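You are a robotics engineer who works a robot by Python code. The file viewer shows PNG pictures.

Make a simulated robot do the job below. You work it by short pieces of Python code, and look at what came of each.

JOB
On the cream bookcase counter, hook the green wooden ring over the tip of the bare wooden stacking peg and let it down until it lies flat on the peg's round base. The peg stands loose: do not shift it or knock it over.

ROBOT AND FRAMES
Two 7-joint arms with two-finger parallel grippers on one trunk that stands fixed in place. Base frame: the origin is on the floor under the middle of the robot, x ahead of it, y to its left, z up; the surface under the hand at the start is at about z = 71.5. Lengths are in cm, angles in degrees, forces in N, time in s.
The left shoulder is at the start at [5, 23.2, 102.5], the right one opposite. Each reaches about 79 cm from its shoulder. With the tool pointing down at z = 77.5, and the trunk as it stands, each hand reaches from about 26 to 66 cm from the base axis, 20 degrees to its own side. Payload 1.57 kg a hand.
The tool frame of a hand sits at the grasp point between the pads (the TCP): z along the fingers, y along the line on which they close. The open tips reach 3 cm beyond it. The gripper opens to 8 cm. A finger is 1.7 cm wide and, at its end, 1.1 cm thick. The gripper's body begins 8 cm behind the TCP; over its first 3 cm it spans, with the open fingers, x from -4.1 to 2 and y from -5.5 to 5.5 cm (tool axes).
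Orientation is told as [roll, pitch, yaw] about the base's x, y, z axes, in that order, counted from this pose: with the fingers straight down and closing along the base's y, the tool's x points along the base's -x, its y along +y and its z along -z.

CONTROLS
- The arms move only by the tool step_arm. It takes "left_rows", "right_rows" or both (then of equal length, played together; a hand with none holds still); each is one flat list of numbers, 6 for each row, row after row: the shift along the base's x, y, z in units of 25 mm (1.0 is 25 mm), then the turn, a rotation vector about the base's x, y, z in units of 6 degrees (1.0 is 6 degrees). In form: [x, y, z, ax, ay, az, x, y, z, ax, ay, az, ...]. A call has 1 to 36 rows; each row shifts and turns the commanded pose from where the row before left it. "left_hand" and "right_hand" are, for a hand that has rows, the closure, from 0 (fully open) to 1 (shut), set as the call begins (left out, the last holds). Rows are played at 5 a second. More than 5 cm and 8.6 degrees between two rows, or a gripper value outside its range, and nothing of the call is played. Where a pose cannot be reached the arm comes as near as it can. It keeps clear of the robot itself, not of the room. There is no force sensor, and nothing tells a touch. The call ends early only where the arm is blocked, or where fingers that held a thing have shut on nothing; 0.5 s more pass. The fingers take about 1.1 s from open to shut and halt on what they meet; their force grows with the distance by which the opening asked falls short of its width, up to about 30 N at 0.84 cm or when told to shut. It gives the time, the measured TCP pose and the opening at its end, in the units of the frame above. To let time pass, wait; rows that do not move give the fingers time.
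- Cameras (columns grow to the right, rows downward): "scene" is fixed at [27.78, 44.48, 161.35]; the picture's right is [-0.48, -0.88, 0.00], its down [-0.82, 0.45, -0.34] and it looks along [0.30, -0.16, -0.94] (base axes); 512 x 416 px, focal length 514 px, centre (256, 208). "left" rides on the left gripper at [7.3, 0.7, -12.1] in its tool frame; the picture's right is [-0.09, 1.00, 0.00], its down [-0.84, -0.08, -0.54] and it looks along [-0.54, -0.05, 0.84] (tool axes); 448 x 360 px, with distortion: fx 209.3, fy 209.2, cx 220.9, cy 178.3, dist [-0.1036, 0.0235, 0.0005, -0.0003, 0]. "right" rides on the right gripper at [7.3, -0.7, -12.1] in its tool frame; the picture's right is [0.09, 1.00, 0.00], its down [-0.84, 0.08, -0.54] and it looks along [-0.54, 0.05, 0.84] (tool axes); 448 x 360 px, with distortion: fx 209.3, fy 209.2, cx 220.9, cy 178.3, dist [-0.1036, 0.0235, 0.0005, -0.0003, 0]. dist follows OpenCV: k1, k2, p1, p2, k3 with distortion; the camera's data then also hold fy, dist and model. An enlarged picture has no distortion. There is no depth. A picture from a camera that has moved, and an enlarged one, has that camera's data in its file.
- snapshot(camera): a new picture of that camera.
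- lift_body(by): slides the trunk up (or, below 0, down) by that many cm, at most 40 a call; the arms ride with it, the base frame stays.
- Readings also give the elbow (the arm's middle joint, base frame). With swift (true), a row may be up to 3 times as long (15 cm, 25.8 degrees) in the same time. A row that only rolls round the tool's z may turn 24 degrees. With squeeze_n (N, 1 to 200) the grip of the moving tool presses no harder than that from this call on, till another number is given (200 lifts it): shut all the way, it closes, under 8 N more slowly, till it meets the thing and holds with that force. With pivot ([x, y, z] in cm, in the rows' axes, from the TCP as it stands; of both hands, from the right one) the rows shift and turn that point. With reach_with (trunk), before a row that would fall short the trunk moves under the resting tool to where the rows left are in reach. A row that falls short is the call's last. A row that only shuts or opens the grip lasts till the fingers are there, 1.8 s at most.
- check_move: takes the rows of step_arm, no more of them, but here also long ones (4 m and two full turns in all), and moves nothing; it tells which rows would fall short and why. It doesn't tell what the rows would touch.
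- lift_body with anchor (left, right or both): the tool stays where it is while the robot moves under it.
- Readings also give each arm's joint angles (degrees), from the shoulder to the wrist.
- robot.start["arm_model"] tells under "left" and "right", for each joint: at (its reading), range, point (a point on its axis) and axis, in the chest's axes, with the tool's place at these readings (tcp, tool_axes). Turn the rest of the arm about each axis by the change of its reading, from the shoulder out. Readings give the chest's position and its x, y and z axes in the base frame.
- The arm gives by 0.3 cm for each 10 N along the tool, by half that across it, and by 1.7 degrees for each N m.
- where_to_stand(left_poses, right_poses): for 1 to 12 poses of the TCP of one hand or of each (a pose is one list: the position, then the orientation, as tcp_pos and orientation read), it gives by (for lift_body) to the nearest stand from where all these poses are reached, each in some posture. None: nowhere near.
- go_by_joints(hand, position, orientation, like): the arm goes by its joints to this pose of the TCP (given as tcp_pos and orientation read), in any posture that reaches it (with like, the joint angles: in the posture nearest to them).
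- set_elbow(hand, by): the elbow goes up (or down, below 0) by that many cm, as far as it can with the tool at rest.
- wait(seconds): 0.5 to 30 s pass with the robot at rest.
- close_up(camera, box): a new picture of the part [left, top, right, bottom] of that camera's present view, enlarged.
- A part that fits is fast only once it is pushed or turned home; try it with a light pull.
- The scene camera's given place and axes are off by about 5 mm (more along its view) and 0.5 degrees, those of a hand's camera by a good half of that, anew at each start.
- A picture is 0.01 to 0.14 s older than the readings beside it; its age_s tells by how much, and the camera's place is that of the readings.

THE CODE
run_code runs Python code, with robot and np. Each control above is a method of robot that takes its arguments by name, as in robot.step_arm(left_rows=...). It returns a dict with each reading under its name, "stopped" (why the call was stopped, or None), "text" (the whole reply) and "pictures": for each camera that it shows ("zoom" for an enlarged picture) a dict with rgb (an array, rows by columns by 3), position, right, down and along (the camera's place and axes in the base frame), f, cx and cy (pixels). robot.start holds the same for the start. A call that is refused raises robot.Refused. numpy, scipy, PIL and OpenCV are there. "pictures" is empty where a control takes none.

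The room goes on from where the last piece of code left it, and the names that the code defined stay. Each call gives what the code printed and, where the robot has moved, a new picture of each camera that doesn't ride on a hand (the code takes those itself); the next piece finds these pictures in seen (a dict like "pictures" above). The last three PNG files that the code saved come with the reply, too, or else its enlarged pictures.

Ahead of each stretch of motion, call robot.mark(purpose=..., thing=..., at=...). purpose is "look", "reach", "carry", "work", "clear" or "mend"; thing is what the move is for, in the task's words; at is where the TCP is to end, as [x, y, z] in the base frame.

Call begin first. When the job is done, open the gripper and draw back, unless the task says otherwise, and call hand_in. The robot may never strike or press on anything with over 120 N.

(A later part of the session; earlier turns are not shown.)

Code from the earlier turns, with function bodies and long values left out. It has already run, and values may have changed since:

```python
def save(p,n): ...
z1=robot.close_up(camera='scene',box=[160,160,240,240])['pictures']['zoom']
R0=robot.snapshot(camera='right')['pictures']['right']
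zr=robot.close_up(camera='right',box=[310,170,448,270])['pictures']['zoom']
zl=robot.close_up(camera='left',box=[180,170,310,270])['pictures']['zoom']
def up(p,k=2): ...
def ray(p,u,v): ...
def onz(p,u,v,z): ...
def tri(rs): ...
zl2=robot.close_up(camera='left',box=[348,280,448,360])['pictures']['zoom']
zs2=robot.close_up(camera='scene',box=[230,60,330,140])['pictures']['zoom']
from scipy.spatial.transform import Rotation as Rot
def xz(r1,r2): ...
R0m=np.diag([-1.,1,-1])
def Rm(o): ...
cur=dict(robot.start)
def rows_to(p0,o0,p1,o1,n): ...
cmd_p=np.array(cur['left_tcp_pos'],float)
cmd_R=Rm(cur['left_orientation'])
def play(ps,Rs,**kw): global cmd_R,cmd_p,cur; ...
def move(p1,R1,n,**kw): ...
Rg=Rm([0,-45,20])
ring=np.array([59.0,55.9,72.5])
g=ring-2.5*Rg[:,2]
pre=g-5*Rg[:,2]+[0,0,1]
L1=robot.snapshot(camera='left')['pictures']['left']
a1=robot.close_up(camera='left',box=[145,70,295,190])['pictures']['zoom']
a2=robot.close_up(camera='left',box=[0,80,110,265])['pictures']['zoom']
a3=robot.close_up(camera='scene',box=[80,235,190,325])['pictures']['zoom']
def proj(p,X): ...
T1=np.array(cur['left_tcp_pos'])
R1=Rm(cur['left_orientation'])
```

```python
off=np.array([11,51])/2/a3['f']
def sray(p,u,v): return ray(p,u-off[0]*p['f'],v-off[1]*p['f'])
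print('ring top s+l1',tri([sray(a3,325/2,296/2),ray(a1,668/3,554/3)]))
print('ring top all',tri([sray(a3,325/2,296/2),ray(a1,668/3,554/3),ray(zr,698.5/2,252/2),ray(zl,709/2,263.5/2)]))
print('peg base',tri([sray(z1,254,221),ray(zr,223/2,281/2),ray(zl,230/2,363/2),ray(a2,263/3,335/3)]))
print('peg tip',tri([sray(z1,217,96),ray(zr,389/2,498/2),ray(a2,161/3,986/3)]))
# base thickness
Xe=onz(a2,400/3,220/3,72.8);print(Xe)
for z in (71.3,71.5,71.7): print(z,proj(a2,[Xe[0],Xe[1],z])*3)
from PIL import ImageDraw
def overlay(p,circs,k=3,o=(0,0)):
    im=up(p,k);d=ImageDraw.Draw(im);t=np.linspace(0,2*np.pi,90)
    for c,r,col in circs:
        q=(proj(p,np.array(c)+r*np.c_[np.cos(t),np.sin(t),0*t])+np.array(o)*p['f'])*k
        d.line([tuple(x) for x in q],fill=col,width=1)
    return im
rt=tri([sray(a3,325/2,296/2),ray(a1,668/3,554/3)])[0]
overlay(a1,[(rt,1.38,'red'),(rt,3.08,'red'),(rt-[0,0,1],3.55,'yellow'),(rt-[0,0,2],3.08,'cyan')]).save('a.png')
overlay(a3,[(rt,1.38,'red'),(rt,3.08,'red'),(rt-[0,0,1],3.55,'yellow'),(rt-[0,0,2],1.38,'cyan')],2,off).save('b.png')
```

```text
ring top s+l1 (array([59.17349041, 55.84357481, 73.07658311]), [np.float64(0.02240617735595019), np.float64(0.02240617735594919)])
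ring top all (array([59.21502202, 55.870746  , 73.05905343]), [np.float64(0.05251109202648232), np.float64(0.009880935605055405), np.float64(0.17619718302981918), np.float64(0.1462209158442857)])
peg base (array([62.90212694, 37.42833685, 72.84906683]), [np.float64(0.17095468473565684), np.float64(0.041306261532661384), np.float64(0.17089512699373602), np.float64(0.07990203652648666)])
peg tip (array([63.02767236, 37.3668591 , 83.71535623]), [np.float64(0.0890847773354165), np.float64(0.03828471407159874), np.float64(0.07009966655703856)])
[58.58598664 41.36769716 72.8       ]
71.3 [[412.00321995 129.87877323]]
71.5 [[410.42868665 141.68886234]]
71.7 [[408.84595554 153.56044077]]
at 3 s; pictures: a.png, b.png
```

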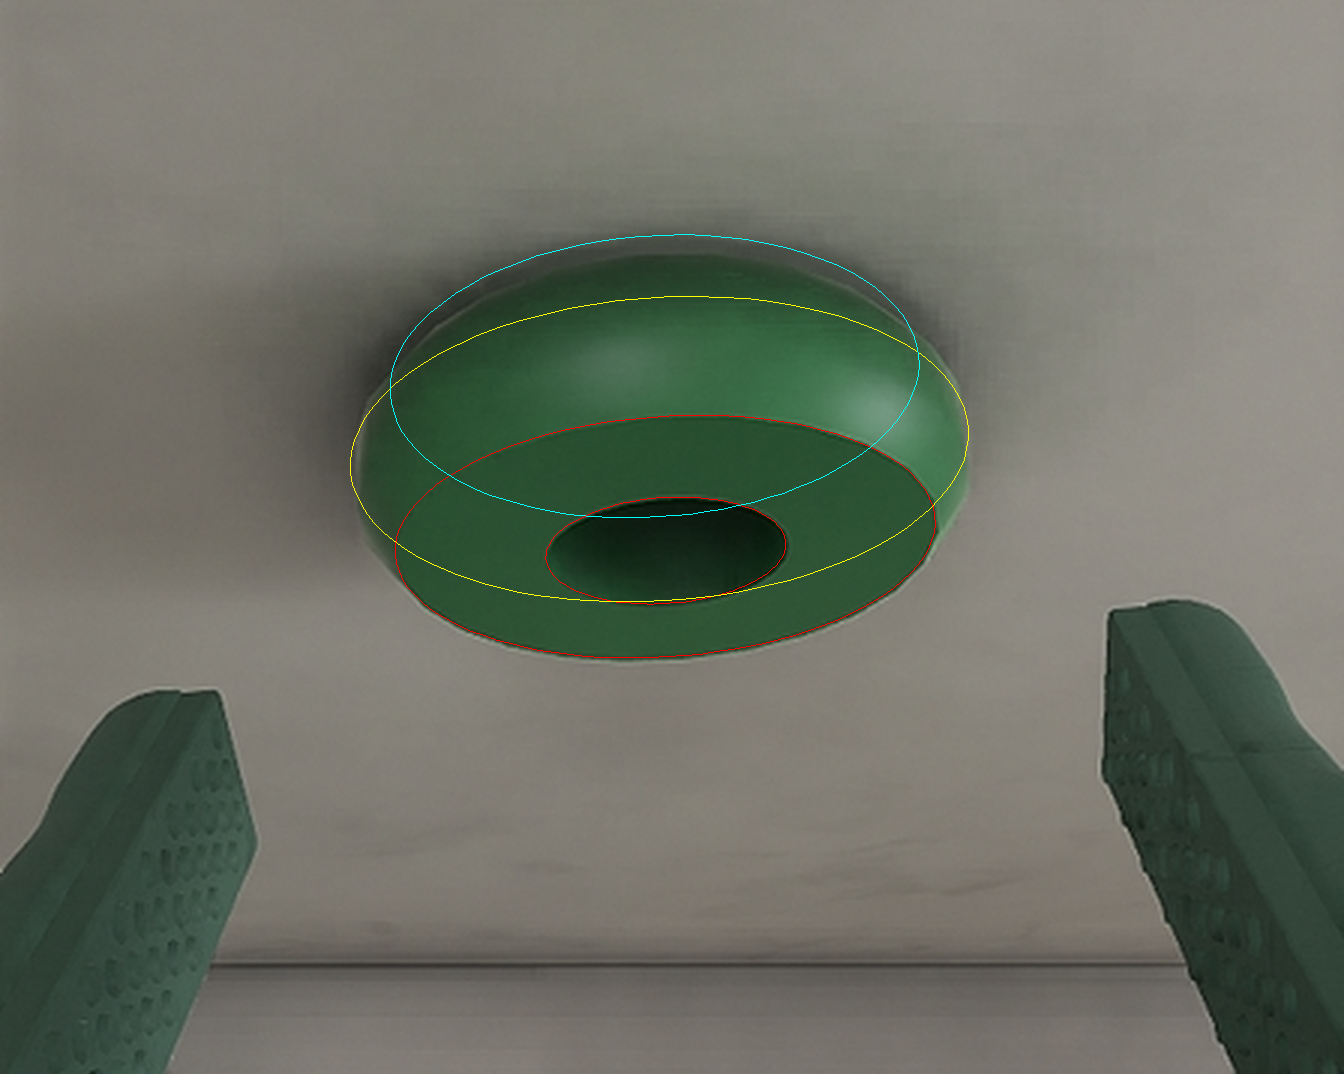

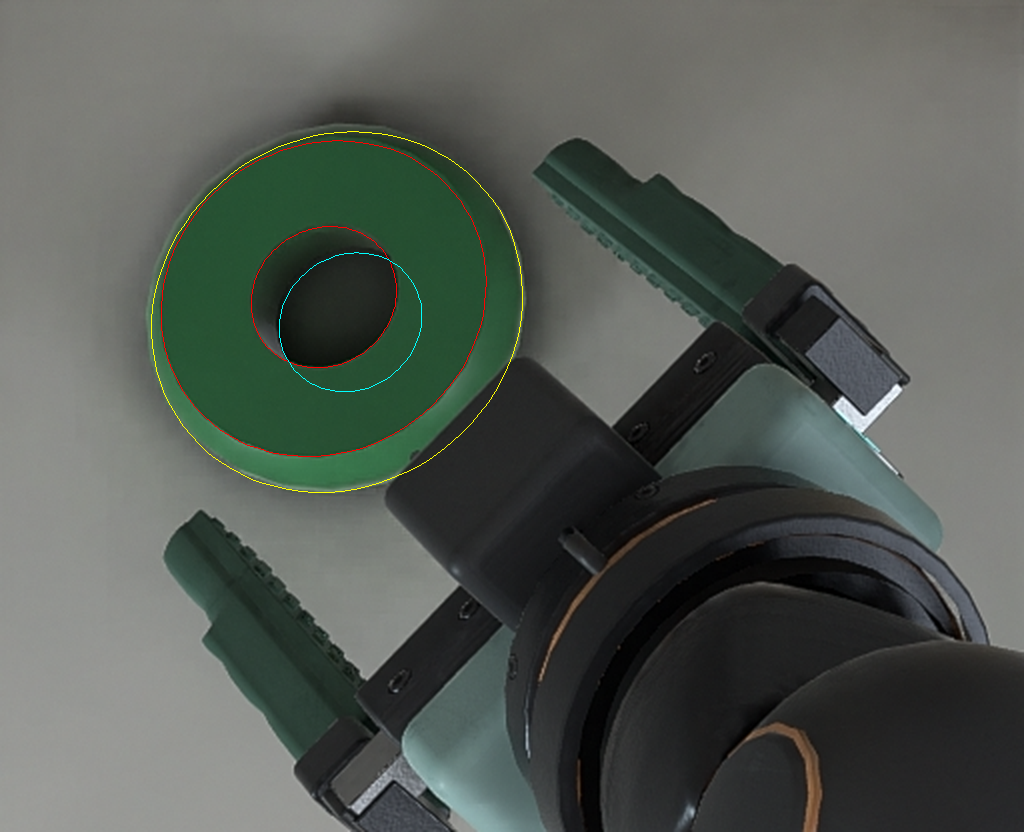

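```python
fw=np.array([np.cos(np.radians(20)),np.sin(np.radians(20)),0]);lf=np.array([-fw[1],fw[0],0])
g=np.array([59.2,55.83,74.36])-1.5*fw
robot.mark(purpose='reach',thing='green wooden ring',at=[float(x) for x in g])
move(cmd_p+g-np.array(cur['left_tcp_pos']),Rg,5)
print(g)
b1=robot.close_up(camera='left',box=[145,90,295,210])['pictures']['zoom']
b3=robot.close_up(camera='scene',box=[70,225,170,305])['pictures']['zoom']
overlay(b1,[(rt,1.38,'red'),(rt,3.08,'red'),(rt-[0,0,1.78],3.08,'cyan')]).save('a.png');up(b3).save('b.png')
```

```text
{'stopped': None, 't': 4.5, 'left_tcp_pos': [57.75, 55.41, 74.66], 'left_orientation': [-0.3, -45.0, 20.2], 'left_grip_width': 8.01, 'left_joint angles': [-66.8, 127.0, 16.3, 72.2, 56.0, -9.7, 83.3], 'left_elbow': [22.74, 46.31, 107.99], "left joints allow a turn about the tool's z of": [360.0, -90.0], 'chest position': [0.1, 0.03, 102.6]} cmd [57.73 55.42 74.6 ]
[57.79046107 55.31696979 74.36      ]
at 4 s; pictures: scene, a.png, b.png
```

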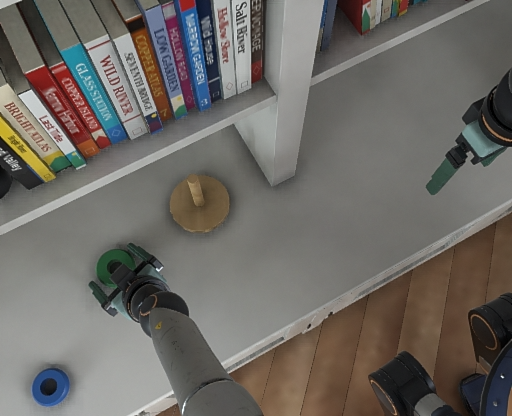

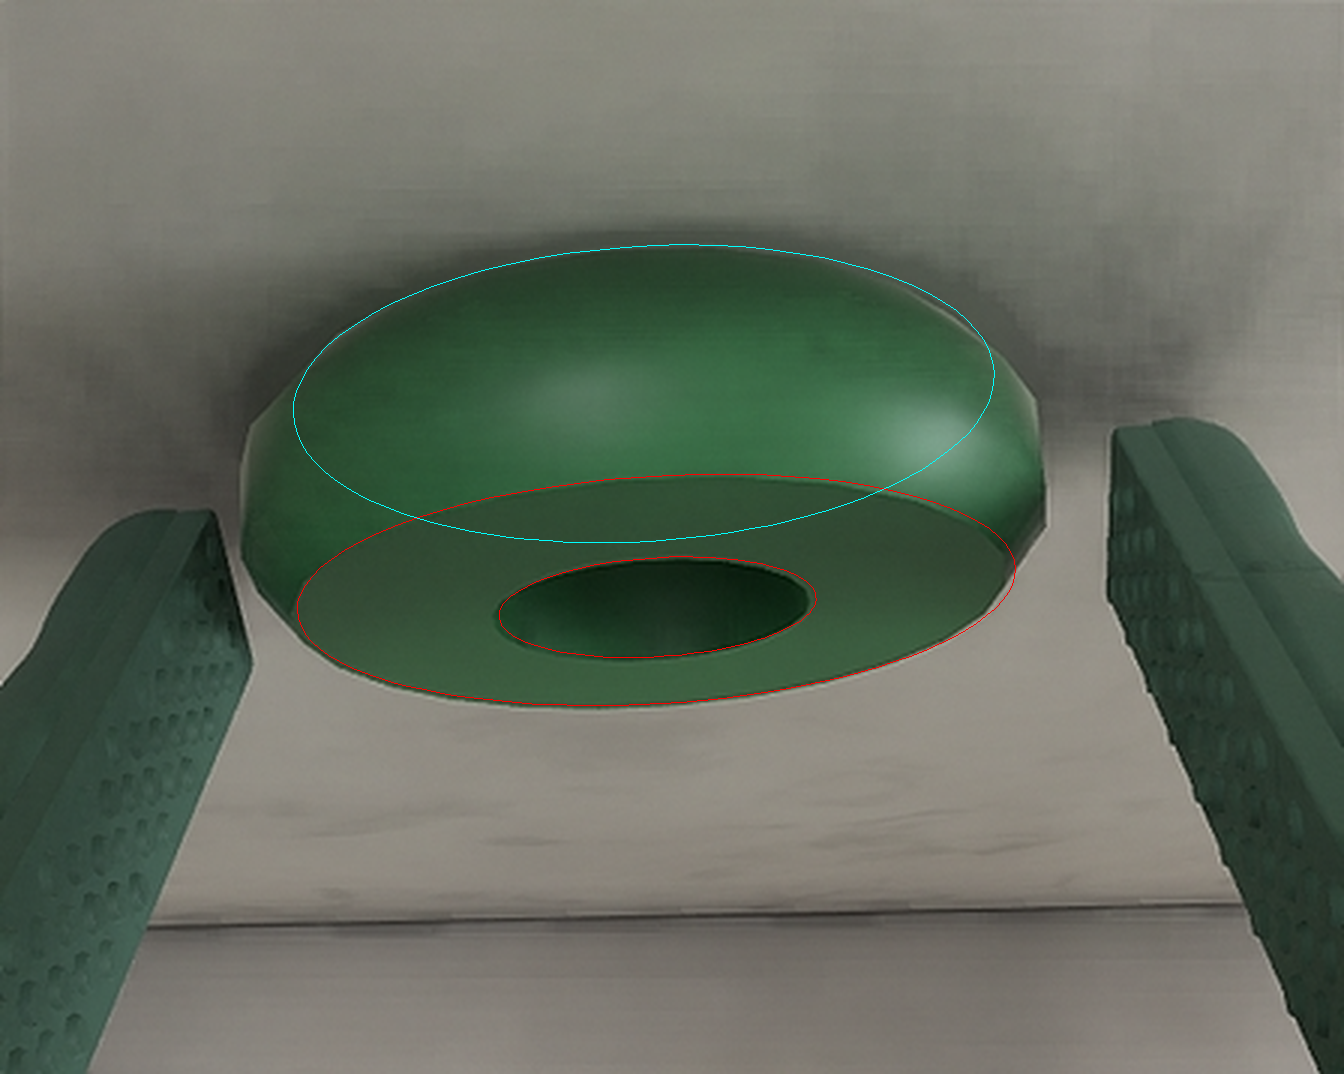

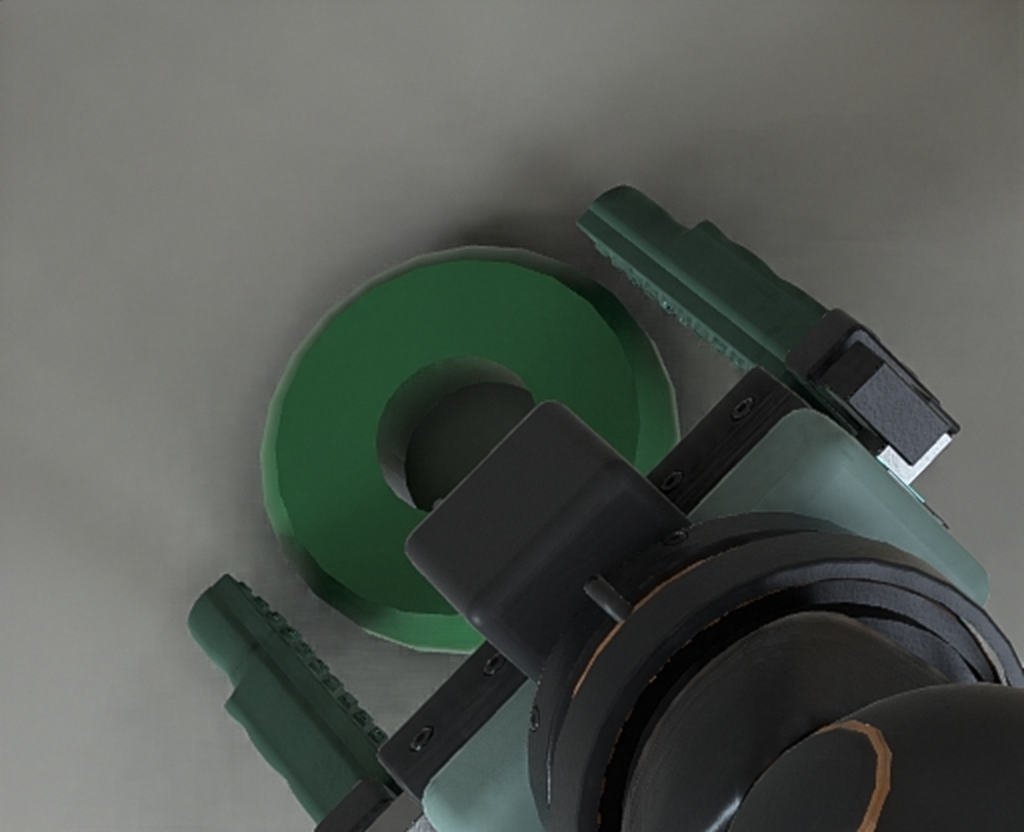

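```python
move(cmd_p+np.array([0,0,-0.35])-0.15*lf,Rg,1)
robot.mark(purpose='reach',thing='green wooden ring',at=[float(x) for x in cmd_p])
move(cmd_p,Rg,1,left_hand=1.0,squeeze_n=20)
c1=robot.close_up(camera='left',box=[145,90,295,210])['pictures']['zoom']
c3=robot.close_up(camera='scene',box=[70,225,170,305])['pictures']['zoom']
overlay(c1,[(rt,1.38,'red'),(rt,3.08,'red'),(rt-[0,0,1.78],3.08,'cyan')]).save('a.png');overlay(c3,[(rt,1.38,'red'),(rt,3.08,'red')],2,off).save('b.png')
```

```text
{'stopped': None, 't': 4.9, 'left_tcp_pos': [57.85, 55.25, 74.44], 'left_orientation': [0.0, -45.0, 20.0], 'left_grip_width': 8.01, 'left_joint angles': [-66.5, 128.4, 14.0, 72.3, 50.1, -8.7, 91.3], 'left_elbow': [22.95, 45.88, 108.3], "left joints allow a turn about the tool's z of": [360.0, -80.0], 'chest position': [0.1, 0.01, 102.58]} cmd [57.78 55.28 74.25]
{'stopped': None, 't': 5.9, 'left_tcp_pos': [57.86, 55.25, 74.45], 'left_orientation': [0.0, -45.0, 20.0], 'left_grip_width': 6.86, 'left_joint angles': [-66.6, 128.5, 14.1, 72.3, 50.2, -8.8, 91.2], 'left_elbow': [22.95, 45.88, 108.3], "left joints allow a turn about the tool's z of": [360.0, -80.0], 'chest position': [0.09, 0.02, 102.58]} cmd [57.78 55.28 74.25]
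at 6 s; pictures: scene, a.png, b.png
```

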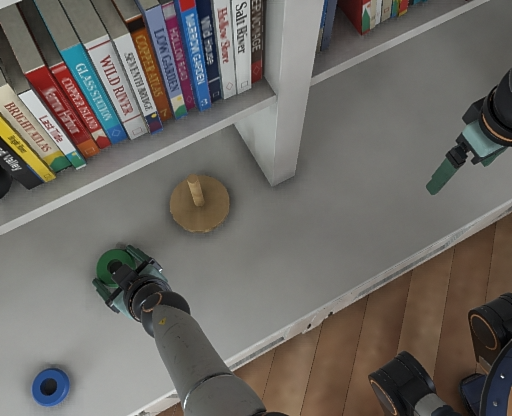

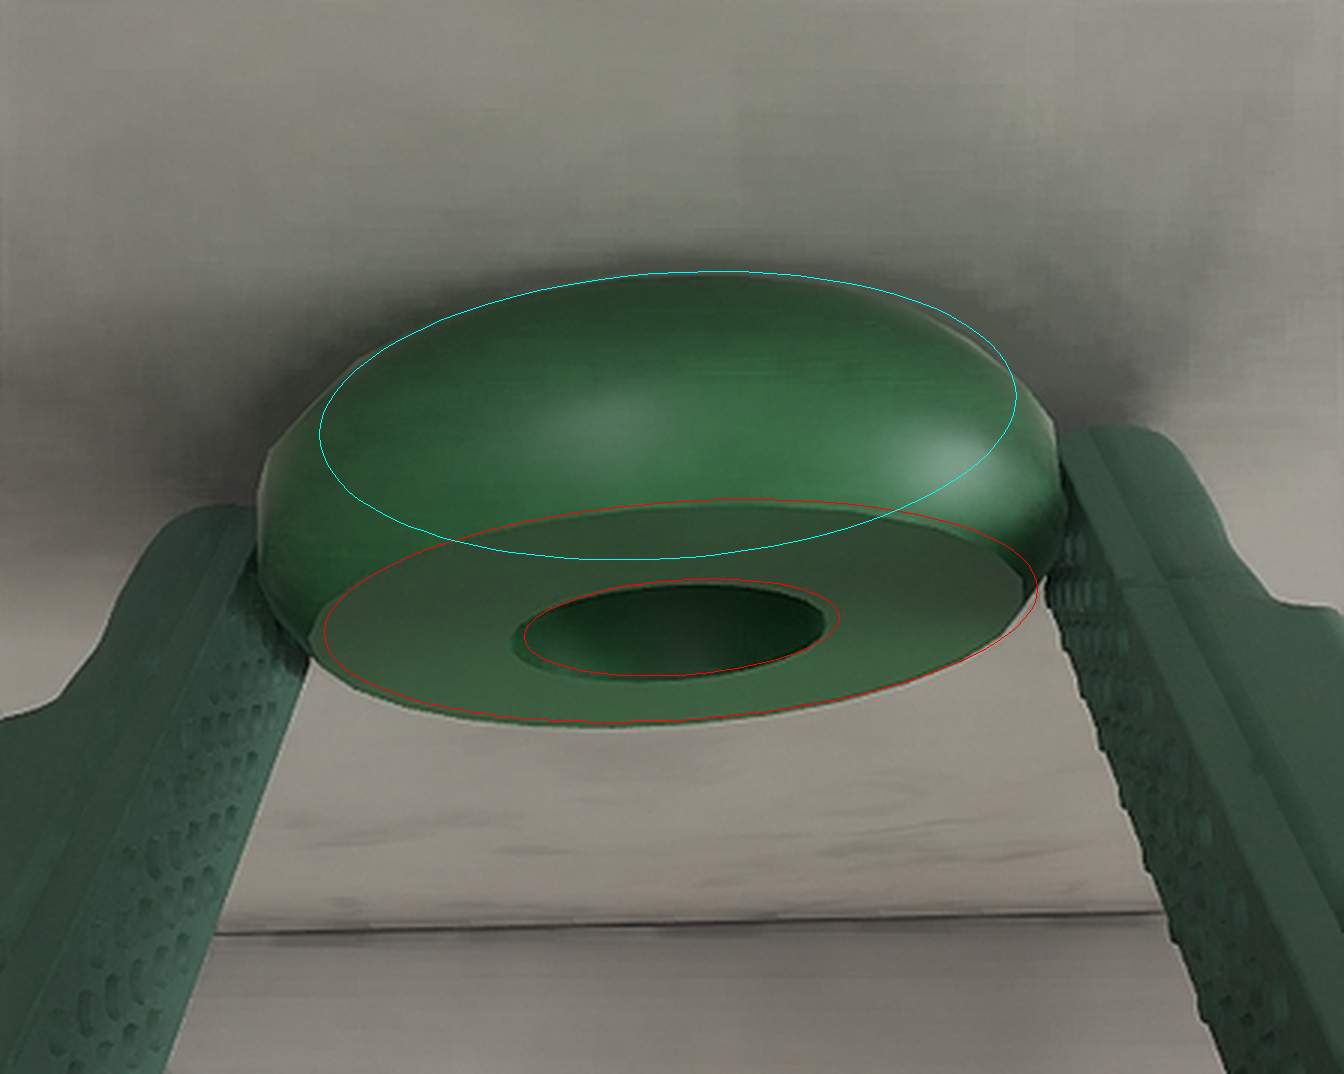

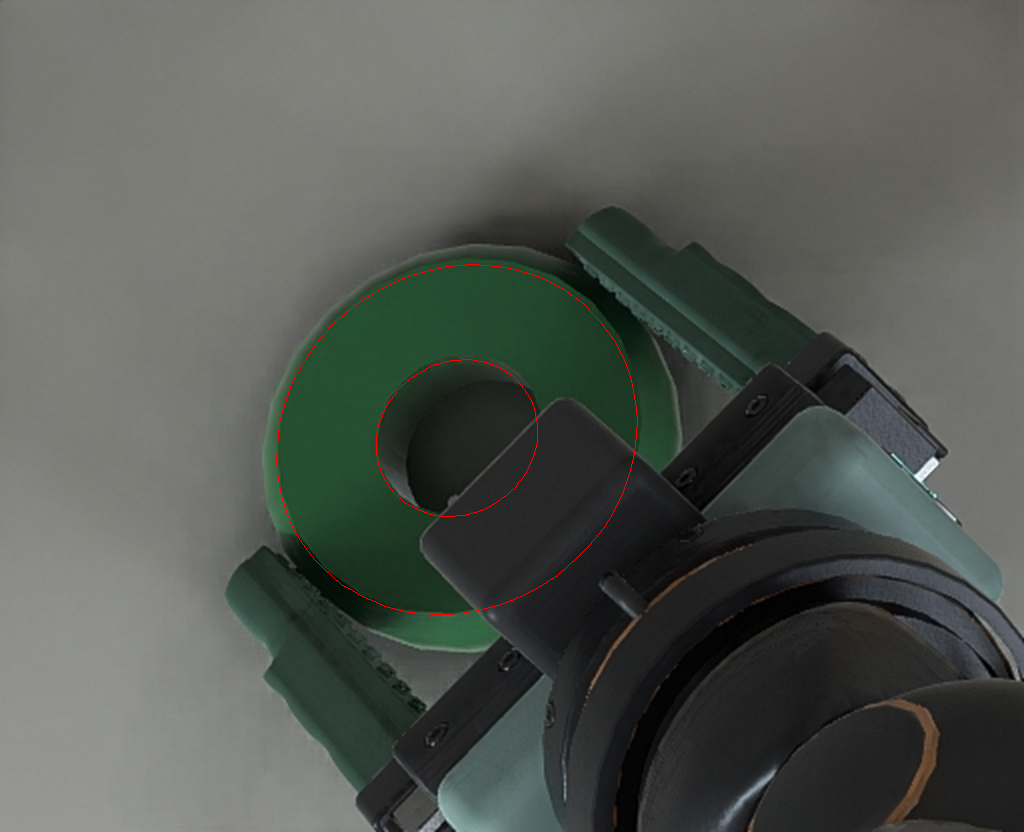

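```python
tip=np.array([62.98,37.39,83.72])
hover=np.r_[tip[:2],88.45]-1.45*fw
P0=cmd_p.copy();P1=P0+[0,0,13];P3=hover;P2=hover+[-3,14,0.5]
n=13;s=(1-np.cos(np.pi*np.arange(1,n+1)/n))/2
ps=[(1-t)**3*P0+3*t*(1-t)**2*P1+3*t*t*(1-t)*P2+t**3*P3 for t in s]
print(np.round(ps,1), np.linalg.norm(np.diff([P0]+ps,axis=0),axis=1).max())
assert all(p[2]>87.6 for p in ps if p[1]<43.5)
robot.mark(purpose='carry',thing='green wooden ring',at=[float(x) for x in hover])
play(ps,[Rg]*n)
d1=robot.close_up(camera='left',box=[145,80,295,200])['pictures']['zoom']
d2=robot.snapshot(camera='left')['pictures']['left']
d3=robot.close_up(camera='scene',box=[150,150,250,230])['pictures']['zoom']
d4=robot.close_up(camera='right',box=[320,195,430,283])['pictures']['zoom']
T=np.array(cur['left_tcp_pos']);rt2=T+1.45*fw-[0,0,1.37]
C=[(rt2,1.38,'red'),(rt2,3.08,'red'),(rt2-[0,0,1.78],3.08,'cyan'),(tip,.87,'yellow')]
overlay(d1,C).save('a.png');overlay(d3,C,2,off).save('b.png');overlay(d4,C,2).save('c.png')
```

```text
[[57.8 55.3 74.8]
 [57.8 55.2 76.4]
 [57.8 55.1 78.6]
 [57.9 54.6 81.2]
 [58.1 53.7 83.6]
 [58.4 52.3 85.6]
 [58.8 50.2 87.1]
 [59.3 47.6 87.9]
 [60.  44.7 88.4]
 [60.6 41.7 88.5]
 [61.1 39.2 88.5]
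 [61.5 37.5 88.5]
 [61.6 36.9 88.4]] 3.0430228841335416
{'stopped': 'stopped in row 8 (left hand): the held thing left the tool; the commanded pose is now the measured one', 't': 8.9, 'left_tcp_pos': [58.47, 52.59, 85.57], 'left_orientation': [-0.5, -45.0, 20.0], 'left_grip_width': 4.04, 'left_joint angles': [-45.2, 146.8, -11.7, 81.7, -7.0, 2.2, 168.5], 'left_elbow': [23.81, 39.79, 118.55], 'left hand out of reach, approached as far as the arm can': 'row 7 (row 7: joint 2, 7 at its end (1 is at the shoulder); short by 2.7 cm and 1.0 degrees)', "left joints allow a turn about the tool's z of": [360.0, -30.0], 'chest position': [0.09, 0.02, 102.59]} cmd [61.62 36.89 88.45]
at 10 s; pictures: scene, a.png, b.png, c.png
```

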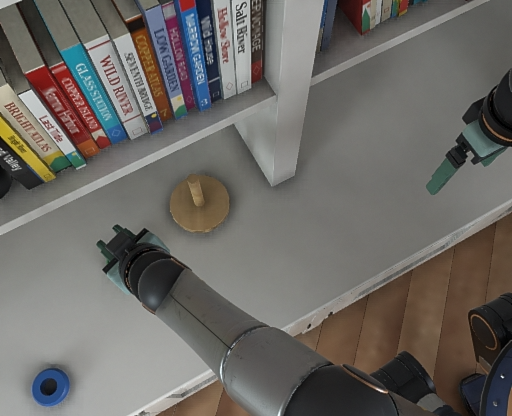

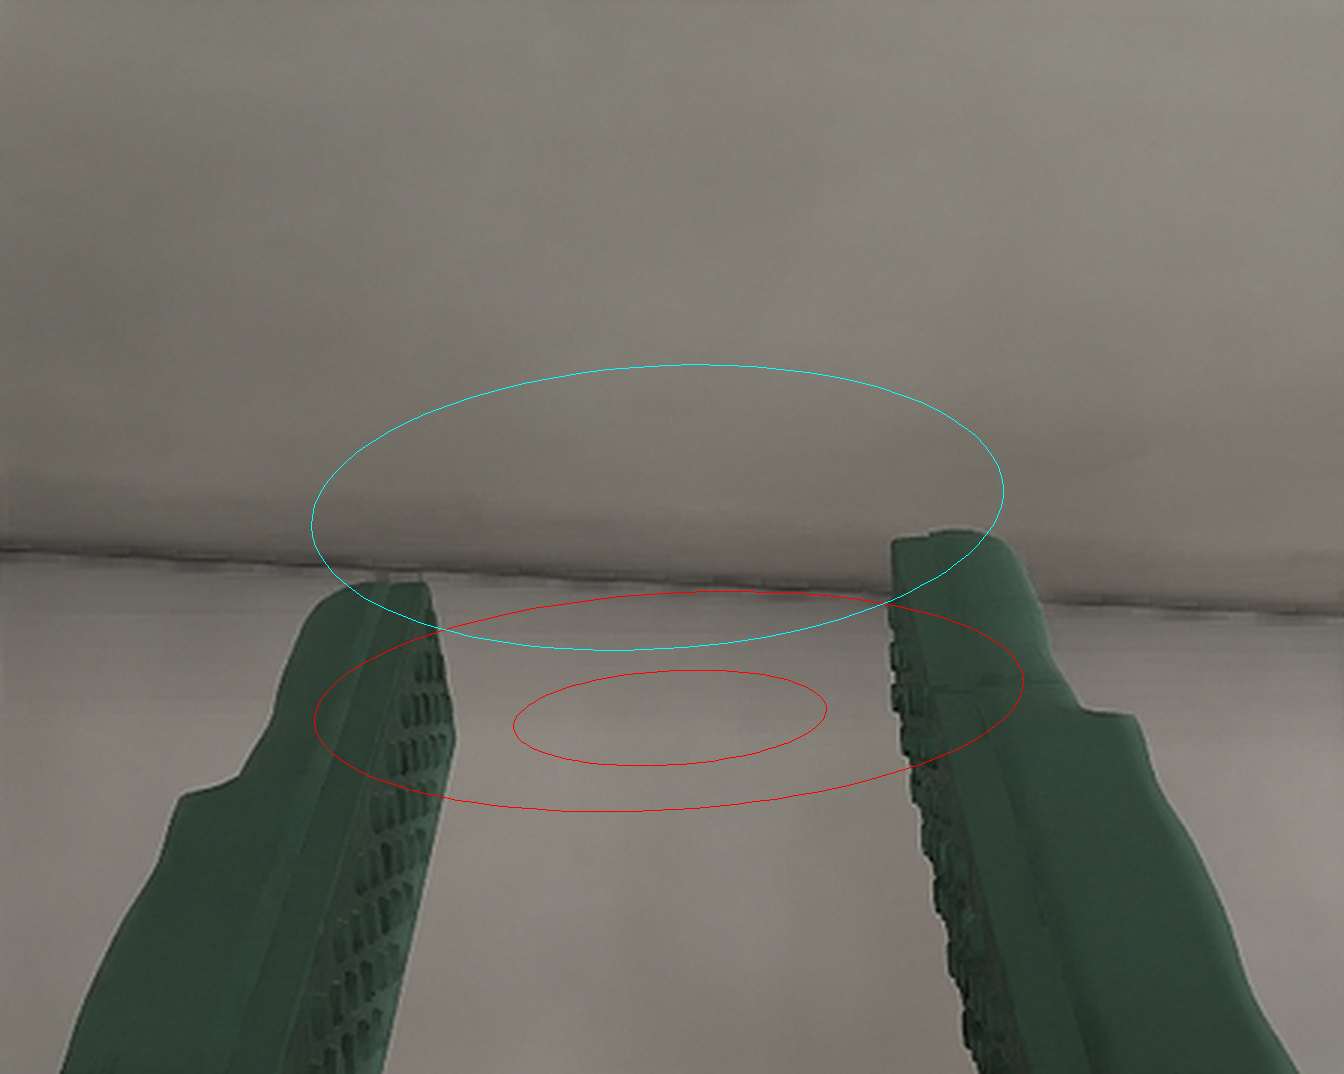

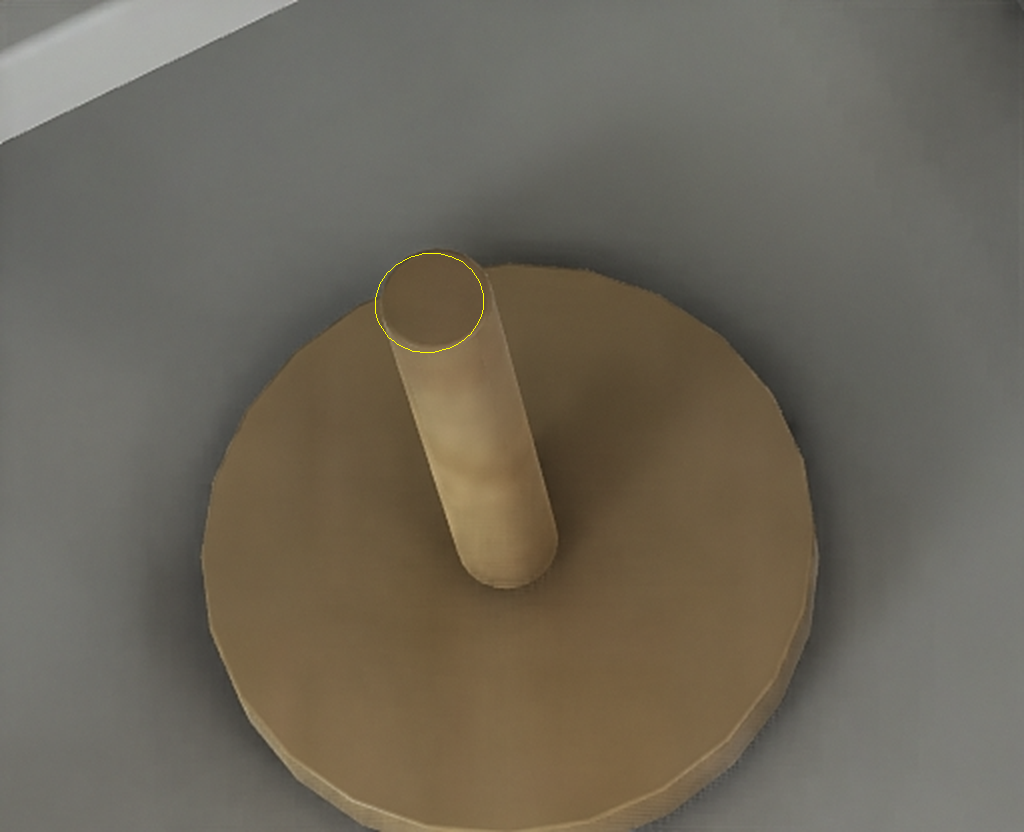

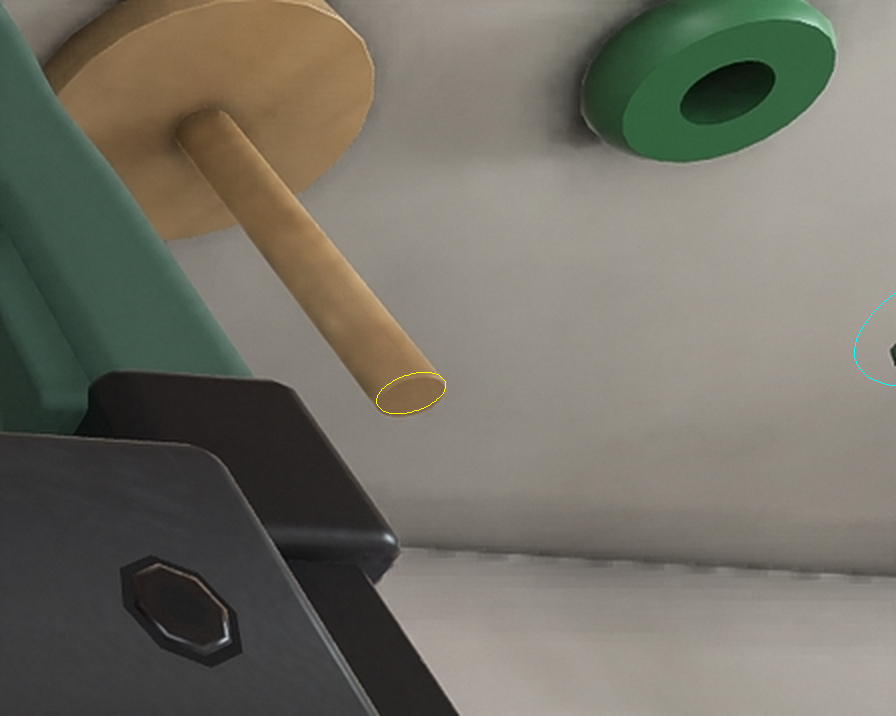

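```python
cmd_p=np.array(cur['left_tcp_pos'],float);cmd_R=Rm(cur['left_orientation'])
r=robot.snapshot(camera='left');print(r['text']);e0=r['pictures']['left']
e1=robot.close_up(camera='left',box=[145,0,295,120])['pictures']['zoom']
e2=robot.close_up(camera='right',box=[310,170,448,270])['pictures']['zoom']
up(e0).save('a.png');C=[(rt,1.38,'red'),(rt,3.08,'red')]
overlay(e1,C).save('b.png');overlay(e2,C,2).save('c.png')
AM=robot.start['arm_model']['left']
def fk(q,cz=102.57):
    R=np.eye(3);t=np.zeros(3);pts=[]
    for i in range(7):
        a=np.array(AM['axis'][i]);p=np.array(AM['point'][i]);pts.append(R@p+t)
        Ri=Rot.from_rotvec(a/np.linalg.norm(a)*np.radians(q[i]-AM['at'][i])).as_matrix()
        t=t+R@(p-Ri@p);R=R@Ri
    c=np.array([.09,.02,cz])
    return R@np.array(AM['tcp'])+t+c,R@np.array(AM['tool_axes']).T,np.array(pts)+c
print(fk(cur['left_joint angles']))
```

```text
taken
(array([58.5166168 , 52.60065827, 85.55885781]), array([[-0.66510621, -0.3326054 ,  0.66858718],
       [-0.23945265,  0.94304461,  0.23093406],
       [-0.70731761, -0.00649883, -0.70686706]]), array([[  5.09      ,  16.79      , 102.57      ],
       [  5.09      ,  23.23      , 102.57      ],
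       [ 10.33203094,  28.06221839, 107.77958511],
       [ 23.79556622,  39.69114149, 118.38518576],
       [ 31.0880674 ,  42.97748966, 113.57473441],
       [ 44.4715163 ,  47.75587491, 100.40013271],
       [ 48.15075943,  49.0275223 ,  96.51476491]]))
at 10 s; pictures: a.png, b.png, c.png
```

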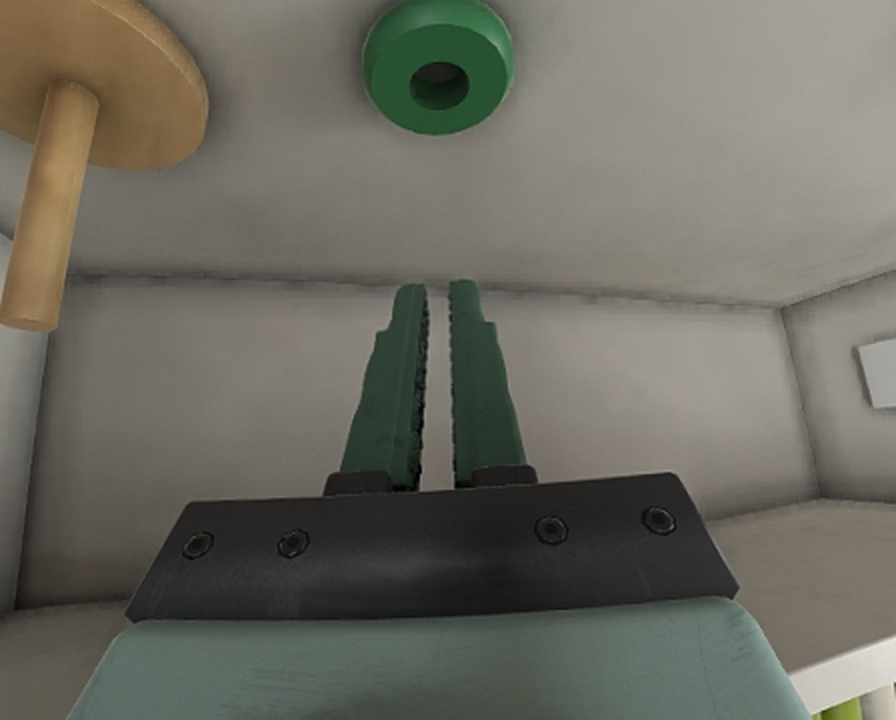

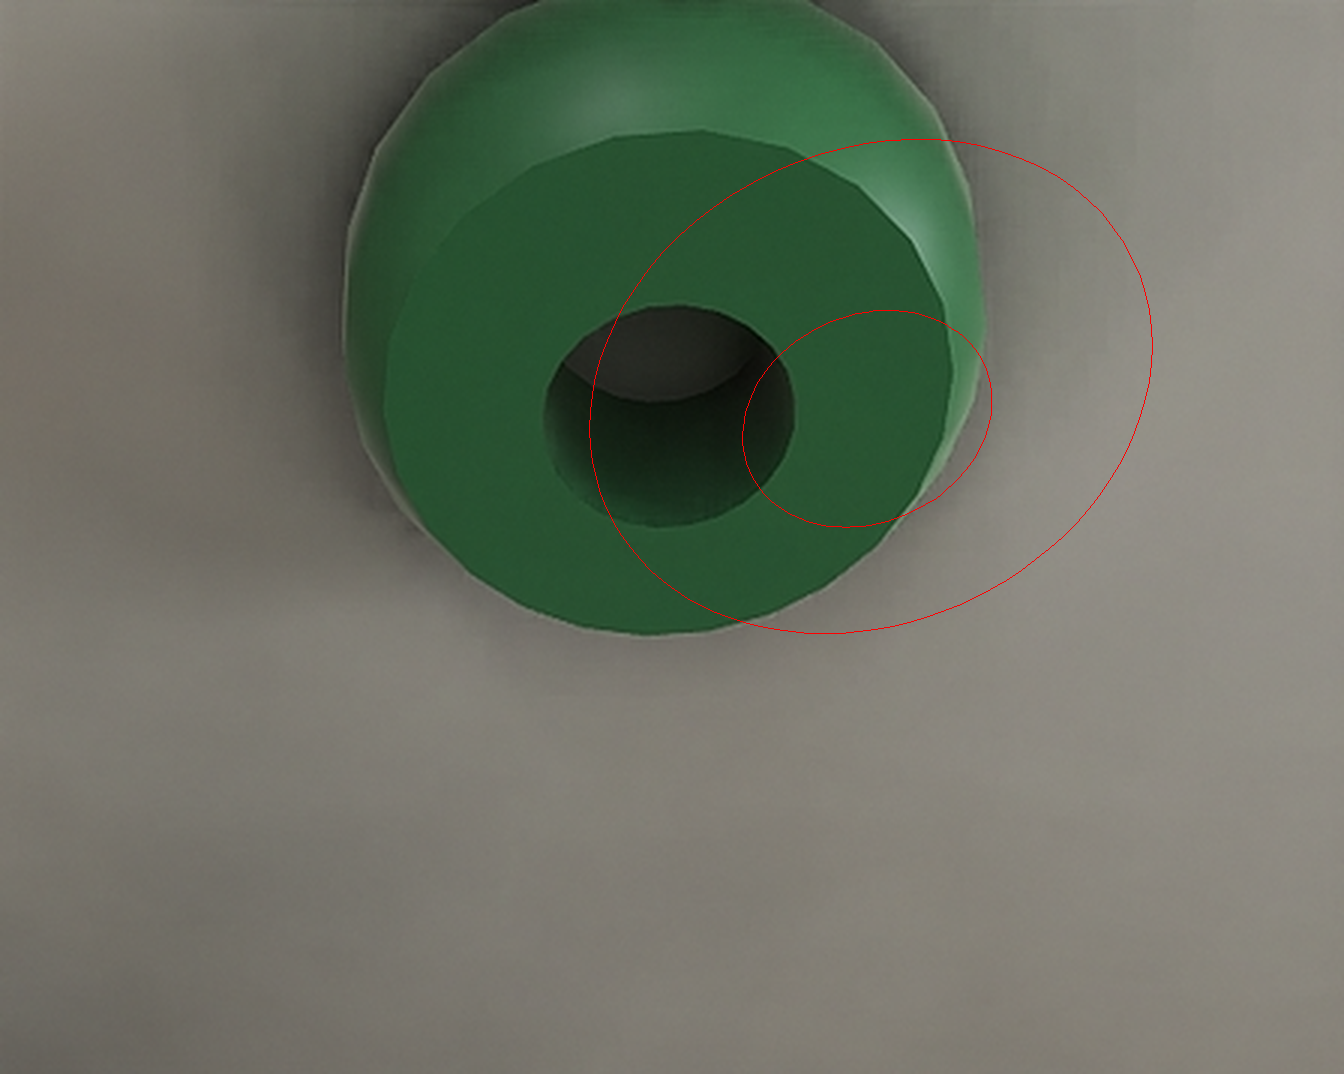

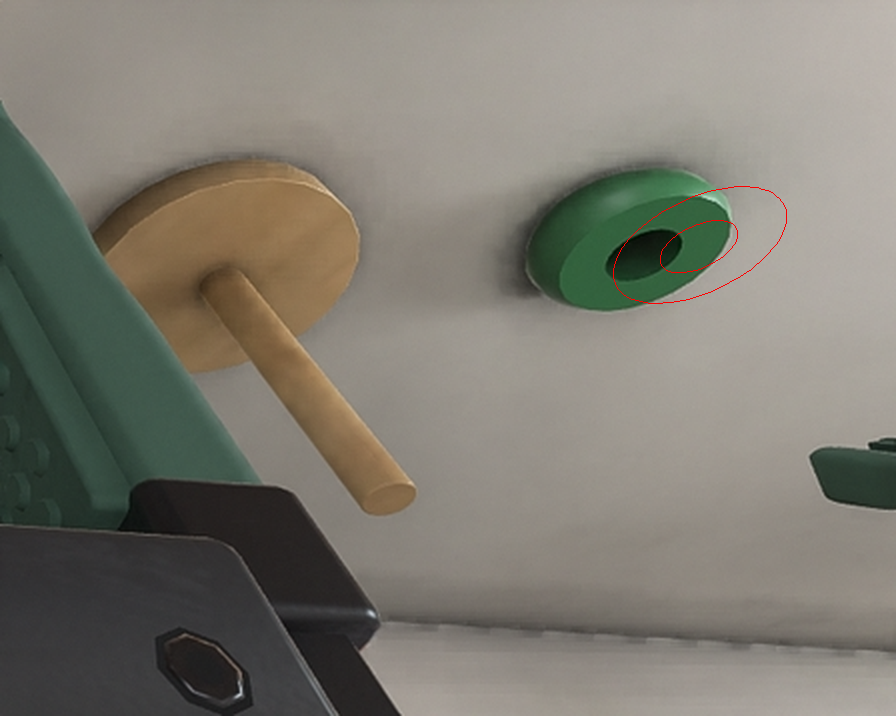

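```python
from scipy.optimize import least_squares
print(tri([ray(e1,669/3,418/3),ray(e2,644/2,255/2)]), onz(e1,669/3,420/3,73.08))
lo,hi=np.array(AM['range']).T
def ik(p,R,q0,cz,j,val):
    def f(q):
        a,b,_=fk(q,cz);return np.r_[a-p,Rot.from_matrix(b@R.T).as_rotvec()*30,(q[j]-val)*.3]
    r=least_squares(f,q0,max_nfev=40);return r.x,r.cost
def poses(th,y1,y2):
    out=[]
    for c,y in (([59.9,53.7,72.2],y1),([59.9,53.7,86],y1),([63,37.4,86],y2),([63,37.4,73.7],y2)):
        R=Rm([0,-th,y]);out.append((np.array(c)-2.4*R[:,2],R))
    return out
for cz in (102.57,92,85):
  for th,y1,y2 in ((40,20,20),(40,0,0),(40,35,35)):
    print('cz',cz,th,y1,y2)
    for p,R in poses(th,y1,y2):
        sline=''
        for j1 in (-60,-45):
            q,c=ik(p,R,np.array([j1,125,10,80,60,-30,70.]),cz,0,j1)
            sline+=str(q.round().astype(int))+(' ' if c<1e-3 else 'X ')
        print('   ',sline)
```

```text
(array([59.61019071, 53.67388138, 73.15075376]), [np.float64(0.09708109064917593), np.float64(0.09708109064918108)]) [59.56854603 53.67013522 73.08      ]
cz 102.57 40 20 20
    [-63 140   0  73  82  -3  75]X [-57 137   0  80  66  -6  86]X 
    [-60 115  49  77  82 -45  37] [-45 126  18  77 100 -31  36] 
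    [-60 133  47  87  73 -50  68] [-45 156   9  87  99 -24  72] 
    [-62 165   0  84  55 -12 126]X [-57 163   0  89  53 -12 126]X 
cz 102.57 40 0 0
    [-64 135   0  67  39  16  98]X [-57 131   0  75  27  11 105]X 
    [-60 113  48  69 110 -41  -6] [-45 126  12  69 145 -29 -22] 
    [-60 126  48  86  86 -40  36] [-45 143  14  86 115 -19  28] 
    [-61 156   0  82 -60  -5 216]X [-57 155   0  87 142   4  13]X 
cz 102.57 40 35 35
    [-64 146   0  74  75 -13  99]X [-58 143   0  80  68 -16 102]X 
    [-60 120  47  77  73 -52  60] [-45 139   8  77  99 -31  62] 
    [-60 141  44  83  74 -58  85] [-46 171   0  84 115 -25  81]X 
    [-63 171   0  81  85 -20 114]X [-59 170   0  86  81 -20 117]X 
cz 92 40 20 20
    [-60 117  41  77  83 -39  40] [-46 138   0  77 121 -15  30]X 
    [-60 115  69  71  82 -64  28] [-45 120  44  71  93 -56  28] 
    [-60 130  67  82  77 -68  55] [-45 138  41  82  91 -55  56] 
    [-60 134  43  87  72 -47  71] [-46 164   0  88 106 -14  73]X 
cz 92 40 0 0
    [-60 115  39  69 116 -34  -9] [-47 132   0  70 173 -22 -42]X 
    [-60 114  69  63 101 -61  -5] [-45 118  42  63 116 -53  -8] 
    [-60 124  68  81  89 -59  26] [-45 130  43  81 103 -48  25] 
    [-60 127  44  86  86 -36  38] [-45 155   0  86 166  -8 -11]X 
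cz 92 40 35 35
    [-60 123  39  77  74 -46  65] [-47 144   0  79 100 -22  68]X 
    [-60 120  67  72  74 -70  48] [-45 126  41  72  87 -60  50] 
    [-60 137  65  78  74 -76  71] [-45 147  36  78  93 -60  72] 
    [-60 143  40  83  75 -55  88] [-48 170   0  85 110 -24  86]X 
cz 85 40 20 20
    [-60 114  57  76  82 -53  33] [-45 121  30  76  95 -42  34] 
    [-60 120  81  63  80 -75  22] [-45 123  54  63  94 -66  22] 
    [-60 133  79  75  78 -78  47] [-45 138  53  75  93 -66  48] 
    [-60 130  58  86  75 -60  61] [-45 142  30  86  91 -44  63] 
cz 85 40 0 0
    [-60 112  56  68 105 -49  -5] [-45 119  27  68 125 -40 -11] 
    [-60 119  82  53  96 -73  -8] [-45 123  52  53 114 -65 -10] 
    [-60 128  80  73  89 -71  21] [-45 132  54  73 104 -60  20] 
    [-60 124  59  84  88 -50  31] [-45 133  32  84 104 -37  29] 
cz 85 40 35 35
    [-60 119  55  76  74 -59  55] [-45 129  25  76  89 -46  58] 
    [-60 124  79  63  72 -80  40] [-45 128  51  63  88 -70  42] 
    [-60 140  77  70  74 -85  62] [-45 146  48  70  93 -71  64] 
    [-60 138  55  82  74 -67  77] [-45 153  23  82  96 -47  79]
at 10 s; pictures: none, as the robot has not moved
```

```python
print('box',onz(R0,(1000-896)/2,277/2,71.4),onz(R0,(970-896)/2,177/2,71.4),onz(R0,(950-896)/2,307/2,71.4))
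rt=np.array([59.58,53.66,73.08])
o0=cur['left_orientation'];p0=cmd_p
for yaw in (5,10,20):
    o=[0,-42,yaw];f_=np.array([np.cos(np.radians(yaw)),np.sin(np.radians(yaw)),0]);U=np.array([0,0,15])
    g=np.r_[rt[:2],74.2]-1.4*f_+U;h=np.r_[tip[:2],88.3]-1.4*f_+U
    rows=rows_to(p0,o0,p0+U,o0,12)+rows_to(p0+U,o0,g,o,6)+rows_to(g,o,g+[0,0,14],o,5)+rows_to(g+[0,0,14],o,h,o,6)+rows_to(h,o,h-[0,0,12.7],o,6)
    r=robot.check_move(left_rows=[float(x) for x in rows]);print({k:v for k,v in r.items() if k!='pictures'})
```

```text
box [ 51.41756077 -28.29427273  71.4       ] [ 41.7081     -28.06324638  71.4       ] [ 55.342931   -35.41918239  71.4       ]
{'stopped': None, 'text': 'left hand would fall short: row 4, 8, 12, 28, 29 (row 4: joint 2, 7 at its end (1 is at the shoulder); short by 1.3 cm and 1.0 degrees; another posture of the arm reaches the last pose; with reach_with the robot looks for a place from which the rows are in reach)', 'left hand would fall short': 'row 4, 8, 12, 28, 29 (row 4: joint 2, 7 at its end (1 is at the shoulder); short by 1.3 cm and 1.0 degrees; another posture of the arm reaches the last pose; with reach_with the robot looks for a place from which the rows are in reach)'}
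{'stopped': None, 'text': 'left hand would fall short: row 4, 8, 12, 26, 27, 28, 29 (row 4: joint 2, 7 at its end (1 is at the shoulder); short by 1.3 cm and 1.0 degrees; another posture of the arm reaches the last pose; with reach_with the robot looks for a place from which the rows are in reach)', 'left hand would fall short': 'row 4, 8, 12, 26, 27, 28, 29 (row 4: joint 2, 7 at its end (1 is at the shoulder); short by 1.3 cm and 1.0 degrees; another posture of the arm reaches the last pose; with reach_with the robot looks for a place from which the rows are in reach)'}
{'stopped': None, 'text': 'left hand would fall short: row 4, 8, 12, 24, 25, 26, 27, 28, 29 (row 4: joint 2, 7 at its end (1 is at the shoulder); short by 1.3 cm and 1.0 degrees; another posture of the arm reaches the last pose; with reach_with the robot looks for a place from which the rows are in reach)', 'left hand would fall short': 'row 4, 8, 12, 24, 25, 26, 27, 28, 29 (row 4: joint 2, 7 at its end (1 is at the shoulder); short by 1.3 cm and 1.0 degrees; another posture of the arm reaches the last pose; with reach_with the robot looks for a place from which the rows are in reach)'}
at 10 s; pictures: scene
```

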